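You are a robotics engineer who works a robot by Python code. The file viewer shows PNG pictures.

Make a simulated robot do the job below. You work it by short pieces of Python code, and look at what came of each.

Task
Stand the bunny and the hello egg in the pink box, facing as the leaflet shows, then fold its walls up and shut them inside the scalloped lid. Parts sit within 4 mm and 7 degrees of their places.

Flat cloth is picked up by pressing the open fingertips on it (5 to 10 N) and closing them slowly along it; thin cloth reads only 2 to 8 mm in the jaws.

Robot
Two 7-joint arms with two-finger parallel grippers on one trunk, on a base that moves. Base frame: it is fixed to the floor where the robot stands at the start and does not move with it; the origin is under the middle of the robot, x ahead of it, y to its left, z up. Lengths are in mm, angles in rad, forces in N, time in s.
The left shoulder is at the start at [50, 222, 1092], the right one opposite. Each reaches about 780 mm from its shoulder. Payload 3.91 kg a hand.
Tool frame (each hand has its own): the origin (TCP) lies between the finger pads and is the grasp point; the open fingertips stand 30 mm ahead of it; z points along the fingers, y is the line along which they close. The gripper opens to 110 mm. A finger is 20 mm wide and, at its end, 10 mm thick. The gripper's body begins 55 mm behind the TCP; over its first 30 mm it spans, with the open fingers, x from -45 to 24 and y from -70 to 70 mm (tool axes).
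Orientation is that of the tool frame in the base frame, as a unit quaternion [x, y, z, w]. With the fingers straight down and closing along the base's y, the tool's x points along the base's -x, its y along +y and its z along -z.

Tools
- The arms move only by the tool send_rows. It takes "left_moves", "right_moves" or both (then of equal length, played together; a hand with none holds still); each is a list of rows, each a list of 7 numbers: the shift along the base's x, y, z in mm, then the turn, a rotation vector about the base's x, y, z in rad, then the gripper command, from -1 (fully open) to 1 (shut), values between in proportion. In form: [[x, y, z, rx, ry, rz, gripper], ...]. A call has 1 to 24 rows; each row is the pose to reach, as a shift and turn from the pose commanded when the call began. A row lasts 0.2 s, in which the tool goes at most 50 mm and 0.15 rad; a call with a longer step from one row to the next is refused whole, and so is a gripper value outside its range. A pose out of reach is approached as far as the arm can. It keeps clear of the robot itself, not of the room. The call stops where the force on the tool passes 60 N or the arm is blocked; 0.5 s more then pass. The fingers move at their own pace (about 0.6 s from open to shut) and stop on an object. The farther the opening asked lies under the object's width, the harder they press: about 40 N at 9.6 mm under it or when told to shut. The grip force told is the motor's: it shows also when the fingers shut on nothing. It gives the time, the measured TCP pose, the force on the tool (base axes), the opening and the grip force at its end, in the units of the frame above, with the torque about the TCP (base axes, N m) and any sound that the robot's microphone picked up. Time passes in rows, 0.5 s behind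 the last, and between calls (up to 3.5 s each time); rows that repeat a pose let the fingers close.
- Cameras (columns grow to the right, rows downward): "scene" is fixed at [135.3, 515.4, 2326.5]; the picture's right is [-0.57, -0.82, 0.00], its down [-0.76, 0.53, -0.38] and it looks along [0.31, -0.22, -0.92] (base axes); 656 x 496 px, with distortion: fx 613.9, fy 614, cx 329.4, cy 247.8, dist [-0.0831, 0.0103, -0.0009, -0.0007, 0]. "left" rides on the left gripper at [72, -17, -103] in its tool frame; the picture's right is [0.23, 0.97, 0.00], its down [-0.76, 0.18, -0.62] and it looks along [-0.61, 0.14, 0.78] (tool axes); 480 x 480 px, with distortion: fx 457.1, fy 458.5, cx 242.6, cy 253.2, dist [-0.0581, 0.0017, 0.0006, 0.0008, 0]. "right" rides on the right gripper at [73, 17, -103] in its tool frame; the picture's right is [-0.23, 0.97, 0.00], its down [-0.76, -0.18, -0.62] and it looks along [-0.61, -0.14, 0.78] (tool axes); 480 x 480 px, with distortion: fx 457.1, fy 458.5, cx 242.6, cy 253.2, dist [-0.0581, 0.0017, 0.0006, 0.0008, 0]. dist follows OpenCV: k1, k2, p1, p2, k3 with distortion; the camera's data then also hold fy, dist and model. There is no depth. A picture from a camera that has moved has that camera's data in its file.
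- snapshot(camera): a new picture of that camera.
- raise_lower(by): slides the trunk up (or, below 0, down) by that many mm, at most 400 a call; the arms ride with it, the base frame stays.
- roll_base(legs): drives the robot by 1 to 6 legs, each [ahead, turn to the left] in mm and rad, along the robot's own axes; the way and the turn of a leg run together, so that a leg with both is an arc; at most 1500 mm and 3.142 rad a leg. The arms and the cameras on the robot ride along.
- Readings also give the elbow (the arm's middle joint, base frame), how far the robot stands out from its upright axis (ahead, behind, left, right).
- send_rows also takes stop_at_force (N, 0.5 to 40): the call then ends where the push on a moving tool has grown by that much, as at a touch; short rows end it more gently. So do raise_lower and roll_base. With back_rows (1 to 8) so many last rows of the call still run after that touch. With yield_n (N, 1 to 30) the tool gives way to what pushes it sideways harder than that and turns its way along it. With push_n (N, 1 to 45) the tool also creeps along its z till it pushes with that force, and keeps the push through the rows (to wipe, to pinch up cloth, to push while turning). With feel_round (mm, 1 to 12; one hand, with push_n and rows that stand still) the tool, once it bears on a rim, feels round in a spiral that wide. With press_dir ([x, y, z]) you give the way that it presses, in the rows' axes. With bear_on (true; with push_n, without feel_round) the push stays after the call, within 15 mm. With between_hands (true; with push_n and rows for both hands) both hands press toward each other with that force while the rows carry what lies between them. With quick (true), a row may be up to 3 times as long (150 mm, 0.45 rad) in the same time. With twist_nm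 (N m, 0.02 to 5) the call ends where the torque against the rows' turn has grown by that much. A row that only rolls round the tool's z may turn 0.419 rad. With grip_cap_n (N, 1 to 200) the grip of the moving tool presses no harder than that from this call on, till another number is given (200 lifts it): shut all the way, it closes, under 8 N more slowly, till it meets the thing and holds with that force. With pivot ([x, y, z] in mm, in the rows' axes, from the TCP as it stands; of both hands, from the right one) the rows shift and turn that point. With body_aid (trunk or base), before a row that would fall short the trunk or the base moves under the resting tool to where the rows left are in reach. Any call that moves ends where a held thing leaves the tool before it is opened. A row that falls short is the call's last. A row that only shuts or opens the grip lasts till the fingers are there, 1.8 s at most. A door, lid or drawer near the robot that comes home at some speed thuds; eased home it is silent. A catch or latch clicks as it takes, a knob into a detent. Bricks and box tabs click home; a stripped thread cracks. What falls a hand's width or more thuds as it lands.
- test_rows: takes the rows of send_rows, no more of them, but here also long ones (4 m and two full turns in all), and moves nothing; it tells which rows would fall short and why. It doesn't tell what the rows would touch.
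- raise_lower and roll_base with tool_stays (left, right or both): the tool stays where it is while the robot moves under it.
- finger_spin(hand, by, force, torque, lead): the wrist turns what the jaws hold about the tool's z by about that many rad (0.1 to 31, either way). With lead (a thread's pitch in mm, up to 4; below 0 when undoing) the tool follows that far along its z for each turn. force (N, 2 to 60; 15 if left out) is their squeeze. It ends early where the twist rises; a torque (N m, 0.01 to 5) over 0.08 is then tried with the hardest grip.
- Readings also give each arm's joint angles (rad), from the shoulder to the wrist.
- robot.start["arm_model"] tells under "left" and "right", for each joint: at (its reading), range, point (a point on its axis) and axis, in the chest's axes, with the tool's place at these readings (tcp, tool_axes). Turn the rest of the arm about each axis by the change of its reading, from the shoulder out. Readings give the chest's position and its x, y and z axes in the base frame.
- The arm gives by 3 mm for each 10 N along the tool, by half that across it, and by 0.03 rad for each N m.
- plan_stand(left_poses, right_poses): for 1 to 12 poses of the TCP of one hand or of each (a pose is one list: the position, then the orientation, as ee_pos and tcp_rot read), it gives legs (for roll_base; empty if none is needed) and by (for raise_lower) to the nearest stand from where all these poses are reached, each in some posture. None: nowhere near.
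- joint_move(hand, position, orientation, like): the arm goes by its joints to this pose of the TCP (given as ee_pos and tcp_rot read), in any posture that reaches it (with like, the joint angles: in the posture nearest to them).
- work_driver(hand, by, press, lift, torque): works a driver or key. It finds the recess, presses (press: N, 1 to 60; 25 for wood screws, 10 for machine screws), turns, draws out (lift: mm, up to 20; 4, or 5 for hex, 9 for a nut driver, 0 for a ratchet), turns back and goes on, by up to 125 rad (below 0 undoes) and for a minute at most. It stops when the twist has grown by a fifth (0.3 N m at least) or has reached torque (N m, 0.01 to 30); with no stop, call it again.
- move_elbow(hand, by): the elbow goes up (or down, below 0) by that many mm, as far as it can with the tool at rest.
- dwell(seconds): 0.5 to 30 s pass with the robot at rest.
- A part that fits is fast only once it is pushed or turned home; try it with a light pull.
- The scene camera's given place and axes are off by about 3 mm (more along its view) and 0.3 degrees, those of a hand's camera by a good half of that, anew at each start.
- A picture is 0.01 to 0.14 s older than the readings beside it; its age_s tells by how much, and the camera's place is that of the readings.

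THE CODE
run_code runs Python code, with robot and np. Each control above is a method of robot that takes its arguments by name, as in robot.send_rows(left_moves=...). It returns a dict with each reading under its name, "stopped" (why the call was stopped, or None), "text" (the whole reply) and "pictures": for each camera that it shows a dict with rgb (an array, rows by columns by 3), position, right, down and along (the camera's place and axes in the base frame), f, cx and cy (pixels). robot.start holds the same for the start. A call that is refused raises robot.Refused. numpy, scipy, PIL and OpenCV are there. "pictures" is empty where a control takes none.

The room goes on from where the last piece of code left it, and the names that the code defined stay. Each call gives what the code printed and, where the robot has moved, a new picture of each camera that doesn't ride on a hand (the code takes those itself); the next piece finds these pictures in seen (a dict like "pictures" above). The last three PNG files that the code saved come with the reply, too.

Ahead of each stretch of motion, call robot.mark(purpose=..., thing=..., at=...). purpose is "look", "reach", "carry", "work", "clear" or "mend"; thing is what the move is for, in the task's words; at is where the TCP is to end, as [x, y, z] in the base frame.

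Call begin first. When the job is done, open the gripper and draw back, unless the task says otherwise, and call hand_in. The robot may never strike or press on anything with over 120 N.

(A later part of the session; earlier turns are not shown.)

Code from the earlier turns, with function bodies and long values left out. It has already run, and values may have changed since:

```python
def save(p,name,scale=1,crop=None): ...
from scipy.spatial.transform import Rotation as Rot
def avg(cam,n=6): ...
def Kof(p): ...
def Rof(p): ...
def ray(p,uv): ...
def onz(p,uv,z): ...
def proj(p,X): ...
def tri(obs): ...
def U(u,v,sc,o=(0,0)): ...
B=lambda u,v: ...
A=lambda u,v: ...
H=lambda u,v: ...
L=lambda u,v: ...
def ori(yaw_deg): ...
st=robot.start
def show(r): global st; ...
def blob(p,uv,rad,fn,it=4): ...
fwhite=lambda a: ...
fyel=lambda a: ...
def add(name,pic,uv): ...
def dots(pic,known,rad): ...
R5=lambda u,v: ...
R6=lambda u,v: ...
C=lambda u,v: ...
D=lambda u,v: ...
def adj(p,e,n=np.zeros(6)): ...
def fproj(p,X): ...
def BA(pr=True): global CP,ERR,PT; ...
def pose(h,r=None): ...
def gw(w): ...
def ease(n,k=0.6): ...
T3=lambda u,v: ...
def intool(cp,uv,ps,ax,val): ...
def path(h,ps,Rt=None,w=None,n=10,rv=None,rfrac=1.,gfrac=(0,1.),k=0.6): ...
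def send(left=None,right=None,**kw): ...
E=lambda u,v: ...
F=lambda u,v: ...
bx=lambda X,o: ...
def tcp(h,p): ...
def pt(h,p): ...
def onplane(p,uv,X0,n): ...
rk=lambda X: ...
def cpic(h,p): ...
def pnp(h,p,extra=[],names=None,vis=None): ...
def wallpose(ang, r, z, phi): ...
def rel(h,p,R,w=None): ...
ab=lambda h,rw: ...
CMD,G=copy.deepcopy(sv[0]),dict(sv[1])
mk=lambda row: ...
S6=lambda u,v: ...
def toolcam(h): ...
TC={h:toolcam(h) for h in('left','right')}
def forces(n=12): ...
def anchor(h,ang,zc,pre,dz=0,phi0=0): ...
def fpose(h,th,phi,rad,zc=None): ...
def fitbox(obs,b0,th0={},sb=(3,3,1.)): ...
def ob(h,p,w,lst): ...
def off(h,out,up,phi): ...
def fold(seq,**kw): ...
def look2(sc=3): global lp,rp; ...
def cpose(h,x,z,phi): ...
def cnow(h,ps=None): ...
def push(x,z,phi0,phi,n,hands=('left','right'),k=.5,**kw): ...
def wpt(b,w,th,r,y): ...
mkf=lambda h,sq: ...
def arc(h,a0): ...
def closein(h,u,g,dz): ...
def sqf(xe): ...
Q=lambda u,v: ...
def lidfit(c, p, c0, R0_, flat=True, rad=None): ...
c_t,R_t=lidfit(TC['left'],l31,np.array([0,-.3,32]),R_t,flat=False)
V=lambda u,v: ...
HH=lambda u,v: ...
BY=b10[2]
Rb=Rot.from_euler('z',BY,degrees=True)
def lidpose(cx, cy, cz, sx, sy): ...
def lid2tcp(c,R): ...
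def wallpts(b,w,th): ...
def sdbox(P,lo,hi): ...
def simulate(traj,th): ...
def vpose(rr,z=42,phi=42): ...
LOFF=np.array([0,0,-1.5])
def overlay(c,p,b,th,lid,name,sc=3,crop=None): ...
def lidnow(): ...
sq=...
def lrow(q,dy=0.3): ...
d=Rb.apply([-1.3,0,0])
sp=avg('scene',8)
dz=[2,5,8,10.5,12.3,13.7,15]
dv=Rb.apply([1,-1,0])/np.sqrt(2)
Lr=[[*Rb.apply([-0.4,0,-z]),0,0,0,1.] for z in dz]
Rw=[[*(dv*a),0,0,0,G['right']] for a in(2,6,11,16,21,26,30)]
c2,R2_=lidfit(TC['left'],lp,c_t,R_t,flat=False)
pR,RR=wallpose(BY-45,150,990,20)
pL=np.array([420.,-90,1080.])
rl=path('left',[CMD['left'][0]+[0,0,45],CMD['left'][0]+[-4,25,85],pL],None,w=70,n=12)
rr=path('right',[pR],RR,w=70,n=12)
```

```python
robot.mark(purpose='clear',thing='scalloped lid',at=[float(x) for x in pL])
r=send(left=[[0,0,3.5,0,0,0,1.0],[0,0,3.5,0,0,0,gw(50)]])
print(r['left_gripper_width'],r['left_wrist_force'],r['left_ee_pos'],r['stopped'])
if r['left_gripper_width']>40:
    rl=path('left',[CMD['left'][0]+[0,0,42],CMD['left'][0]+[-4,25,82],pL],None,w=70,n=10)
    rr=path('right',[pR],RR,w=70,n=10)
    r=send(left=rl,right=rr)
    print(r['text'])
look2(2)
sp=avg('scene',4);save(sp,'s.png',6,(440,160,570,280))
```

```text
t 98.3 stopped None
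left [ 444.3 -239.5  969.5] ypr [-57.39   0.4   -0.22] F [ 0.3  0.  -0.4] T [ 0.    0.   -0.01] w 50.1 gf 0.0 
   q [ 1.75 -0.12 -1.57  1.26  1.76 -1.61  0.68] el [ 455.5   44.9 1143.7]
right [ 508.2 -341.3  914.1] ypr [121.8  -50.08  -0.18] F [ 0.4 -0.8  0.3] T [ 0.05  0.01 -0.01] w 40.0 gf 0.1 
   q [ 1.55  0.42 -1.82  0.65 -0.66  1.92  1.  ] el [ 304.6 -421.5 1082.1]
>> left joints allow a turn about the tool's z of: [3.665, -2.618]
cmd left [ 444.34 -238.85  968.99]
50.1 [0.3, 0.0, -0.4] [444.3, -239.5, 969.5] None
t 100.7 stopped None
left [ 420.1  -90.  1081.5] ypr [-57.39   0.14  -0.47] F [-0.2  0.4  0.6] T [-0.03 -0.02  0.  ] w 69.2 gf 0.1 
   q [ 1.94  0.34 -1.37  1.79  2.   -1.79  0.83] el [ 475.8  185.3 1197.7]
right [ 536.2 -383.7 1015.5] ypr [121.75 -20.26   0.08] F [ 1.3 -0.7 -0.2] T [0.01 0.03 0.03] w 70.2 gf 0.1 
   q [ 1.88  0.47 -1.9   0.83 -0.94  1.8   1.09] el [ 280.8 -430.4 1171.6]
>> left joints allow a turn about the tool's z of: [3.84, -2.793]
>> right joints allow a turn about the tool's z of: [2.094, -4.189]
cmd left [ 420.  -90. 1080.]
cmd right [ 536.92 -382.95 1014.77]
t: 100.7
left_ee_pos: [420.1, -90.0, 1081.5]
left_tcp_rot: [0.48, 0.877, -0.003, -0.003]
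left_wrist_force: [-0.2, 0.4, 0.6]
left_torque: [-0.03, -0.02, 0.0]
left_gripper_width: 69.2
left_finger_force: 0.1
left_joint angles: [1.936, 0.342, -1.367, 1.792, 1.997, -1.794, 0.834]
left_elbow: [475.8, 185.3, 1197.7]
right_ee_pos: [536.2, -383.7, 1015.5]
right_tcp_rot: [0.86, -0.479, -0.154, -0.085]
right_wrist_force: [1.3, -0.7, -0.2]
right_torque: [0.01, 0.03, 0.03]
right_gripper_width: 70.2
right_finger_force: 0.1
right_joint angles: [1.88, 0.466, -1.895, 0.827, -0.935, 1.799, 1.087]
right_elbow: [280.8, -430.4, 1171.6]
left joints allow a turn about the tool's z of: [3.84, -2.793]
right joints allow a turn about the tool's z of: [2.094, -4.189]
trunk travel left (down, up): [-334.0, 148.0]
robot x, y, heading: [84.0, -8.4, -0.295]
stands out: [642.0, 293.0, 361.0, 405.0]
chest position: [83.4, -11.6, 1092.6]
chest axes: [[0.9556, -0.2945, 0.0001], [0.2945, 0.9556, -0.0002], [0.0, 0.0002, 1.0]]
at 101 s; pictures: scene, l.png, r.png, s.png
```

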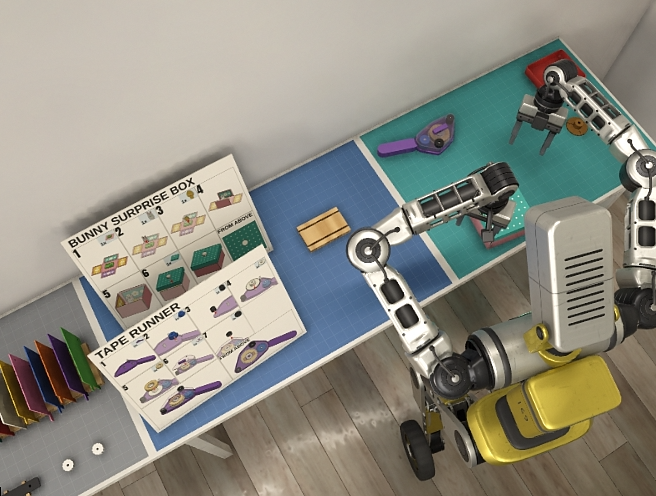

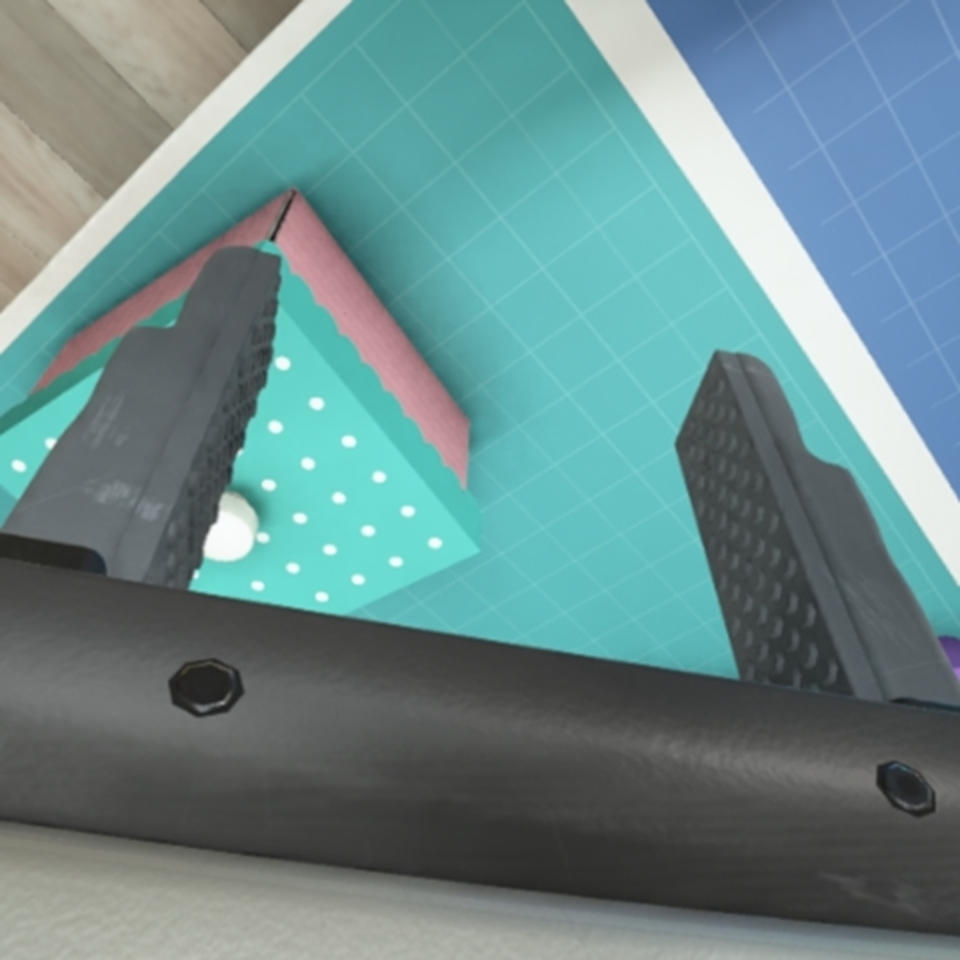

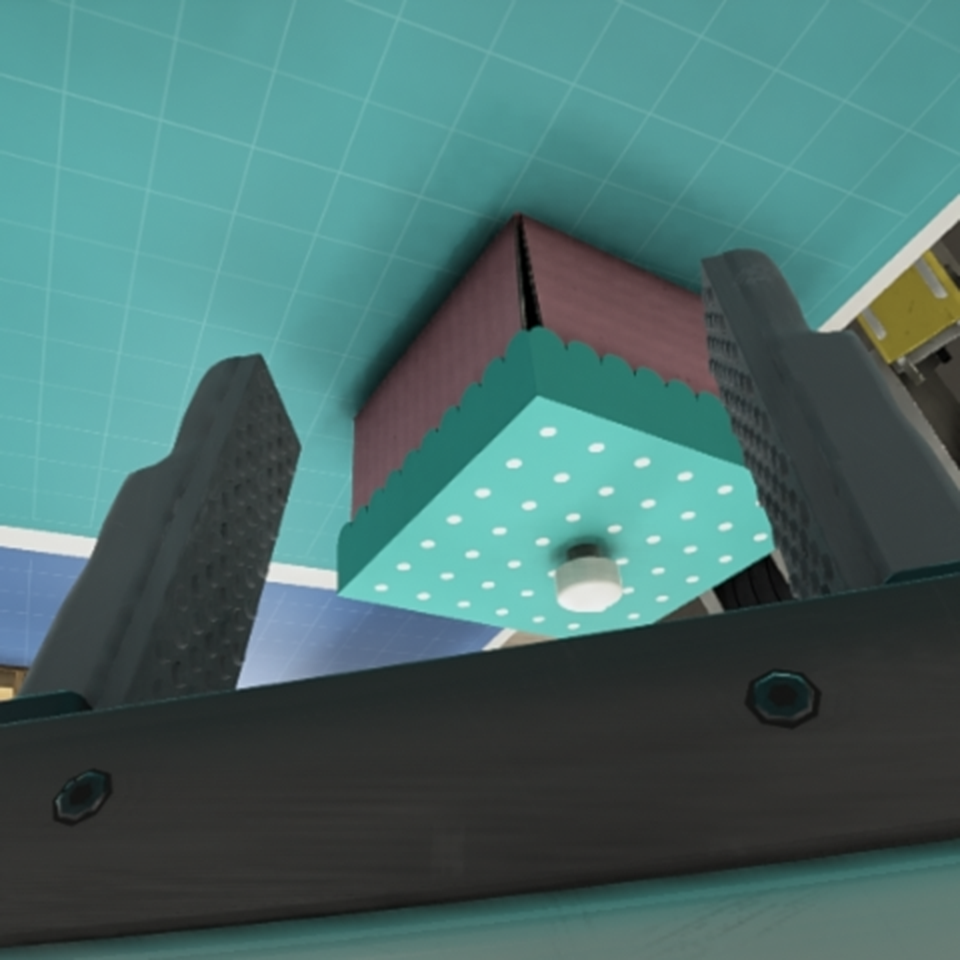

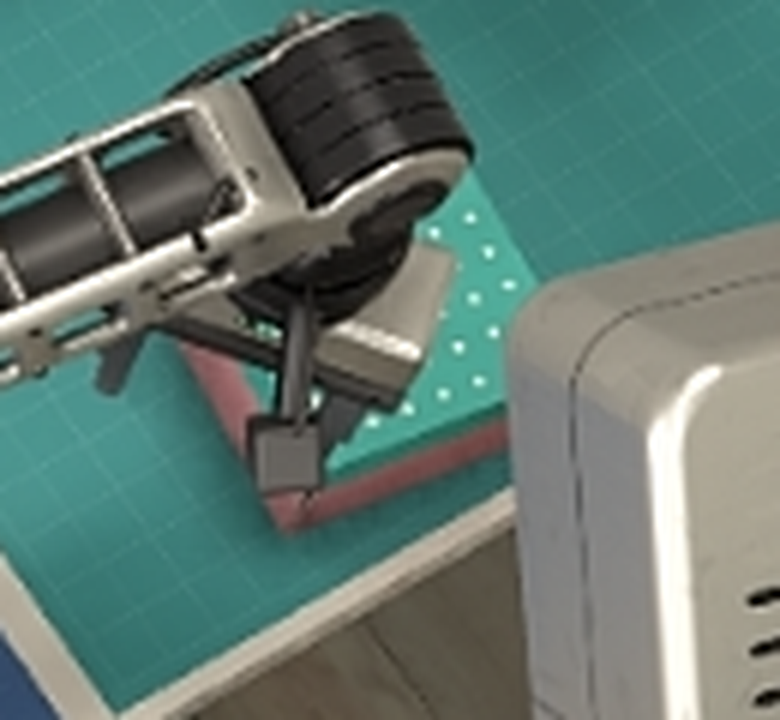

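```python
c0=np.array([443.2,-239.6,938.1]);Rl=Rot.from_euler('z',-12.7,degrees=True)
for nm,p in (('left',lp),('right',rp)):
    try:
        try: c=cpic(p,nm)
        except Exception as e:
            c=cpic(nm,p)
        cc,RRl=lidfit(c,p,c0,Rl,flat=False,rad=5)
        print(nm,cc,RRl.as_euler('zyx',degrees=True))
    except Exception as e: print(nm,'err',e)
```

```text
18 dots, rms 0.04020652232693579
left [ 444.41 -238.87  937.88] [-12.64   0.14   0.08]
37 dots, rms 0.04195542493834934
right [ 444.15 -240.21  938.33] [-12.6    0.16  -0.15]
at 101 s; pictures: none, as the robot has not moved
```

```python
from PIL import Image
a=robot.start['pictures']['scene']['rgb'];b=sp['rgb']
im=np.vstack([np.asarray(a)[20:300,260:656],np.asarray(b)[20:300,260:656]]).astype(np.uint8)
Image.fromarray(im).resize((im.shape[1]*3,im.shape[0]*3),Image.BICUBIC).save('cmp.png')
im=np.hstack([np.asarray(a),np.asarray(b)]).astype(np.uint8)
Image.fromarray(im).save('cmp2.png')
```

```text
at 101 s; pictures: cmp.png, cmp2.png
```

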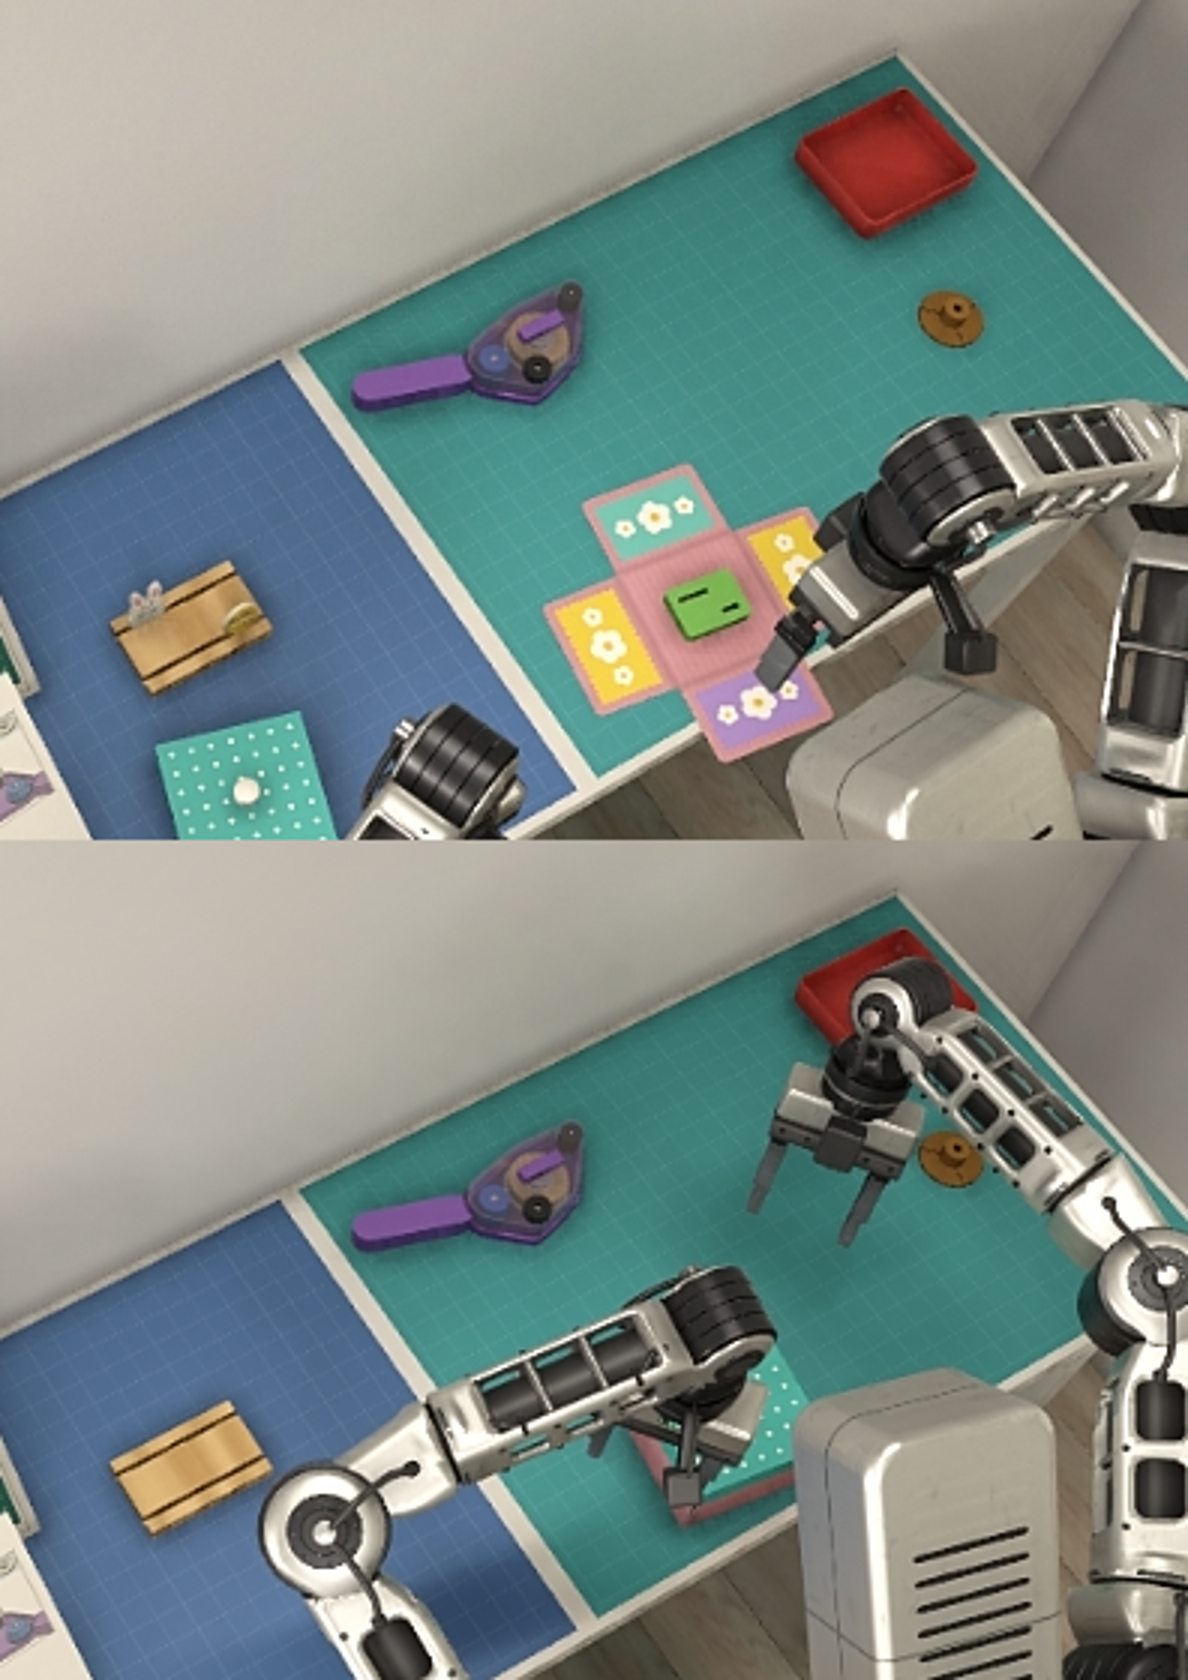

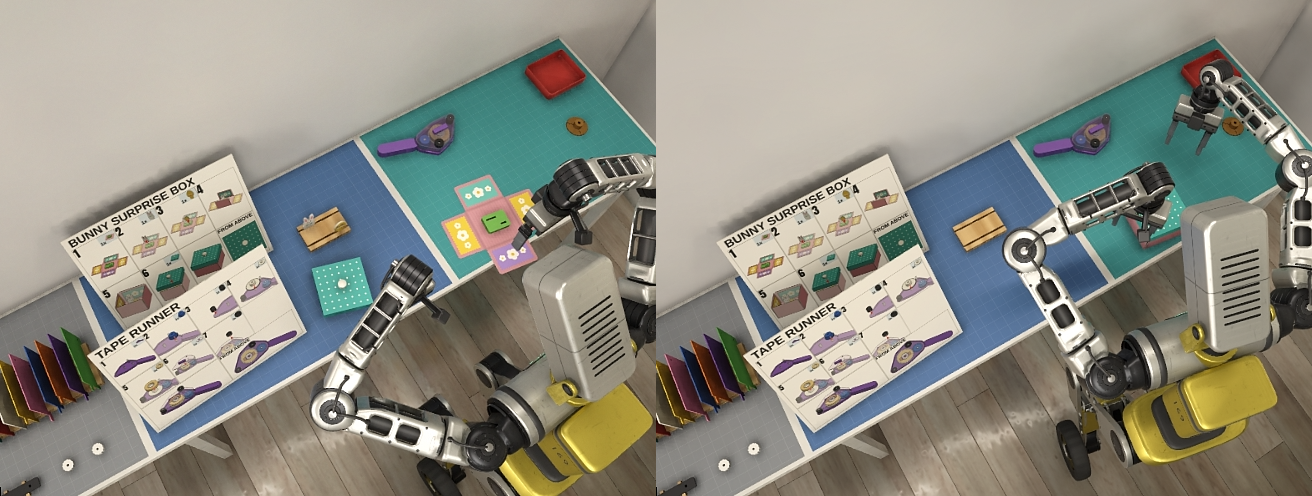

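Request:
hand_in()

```text
Handed in.
```

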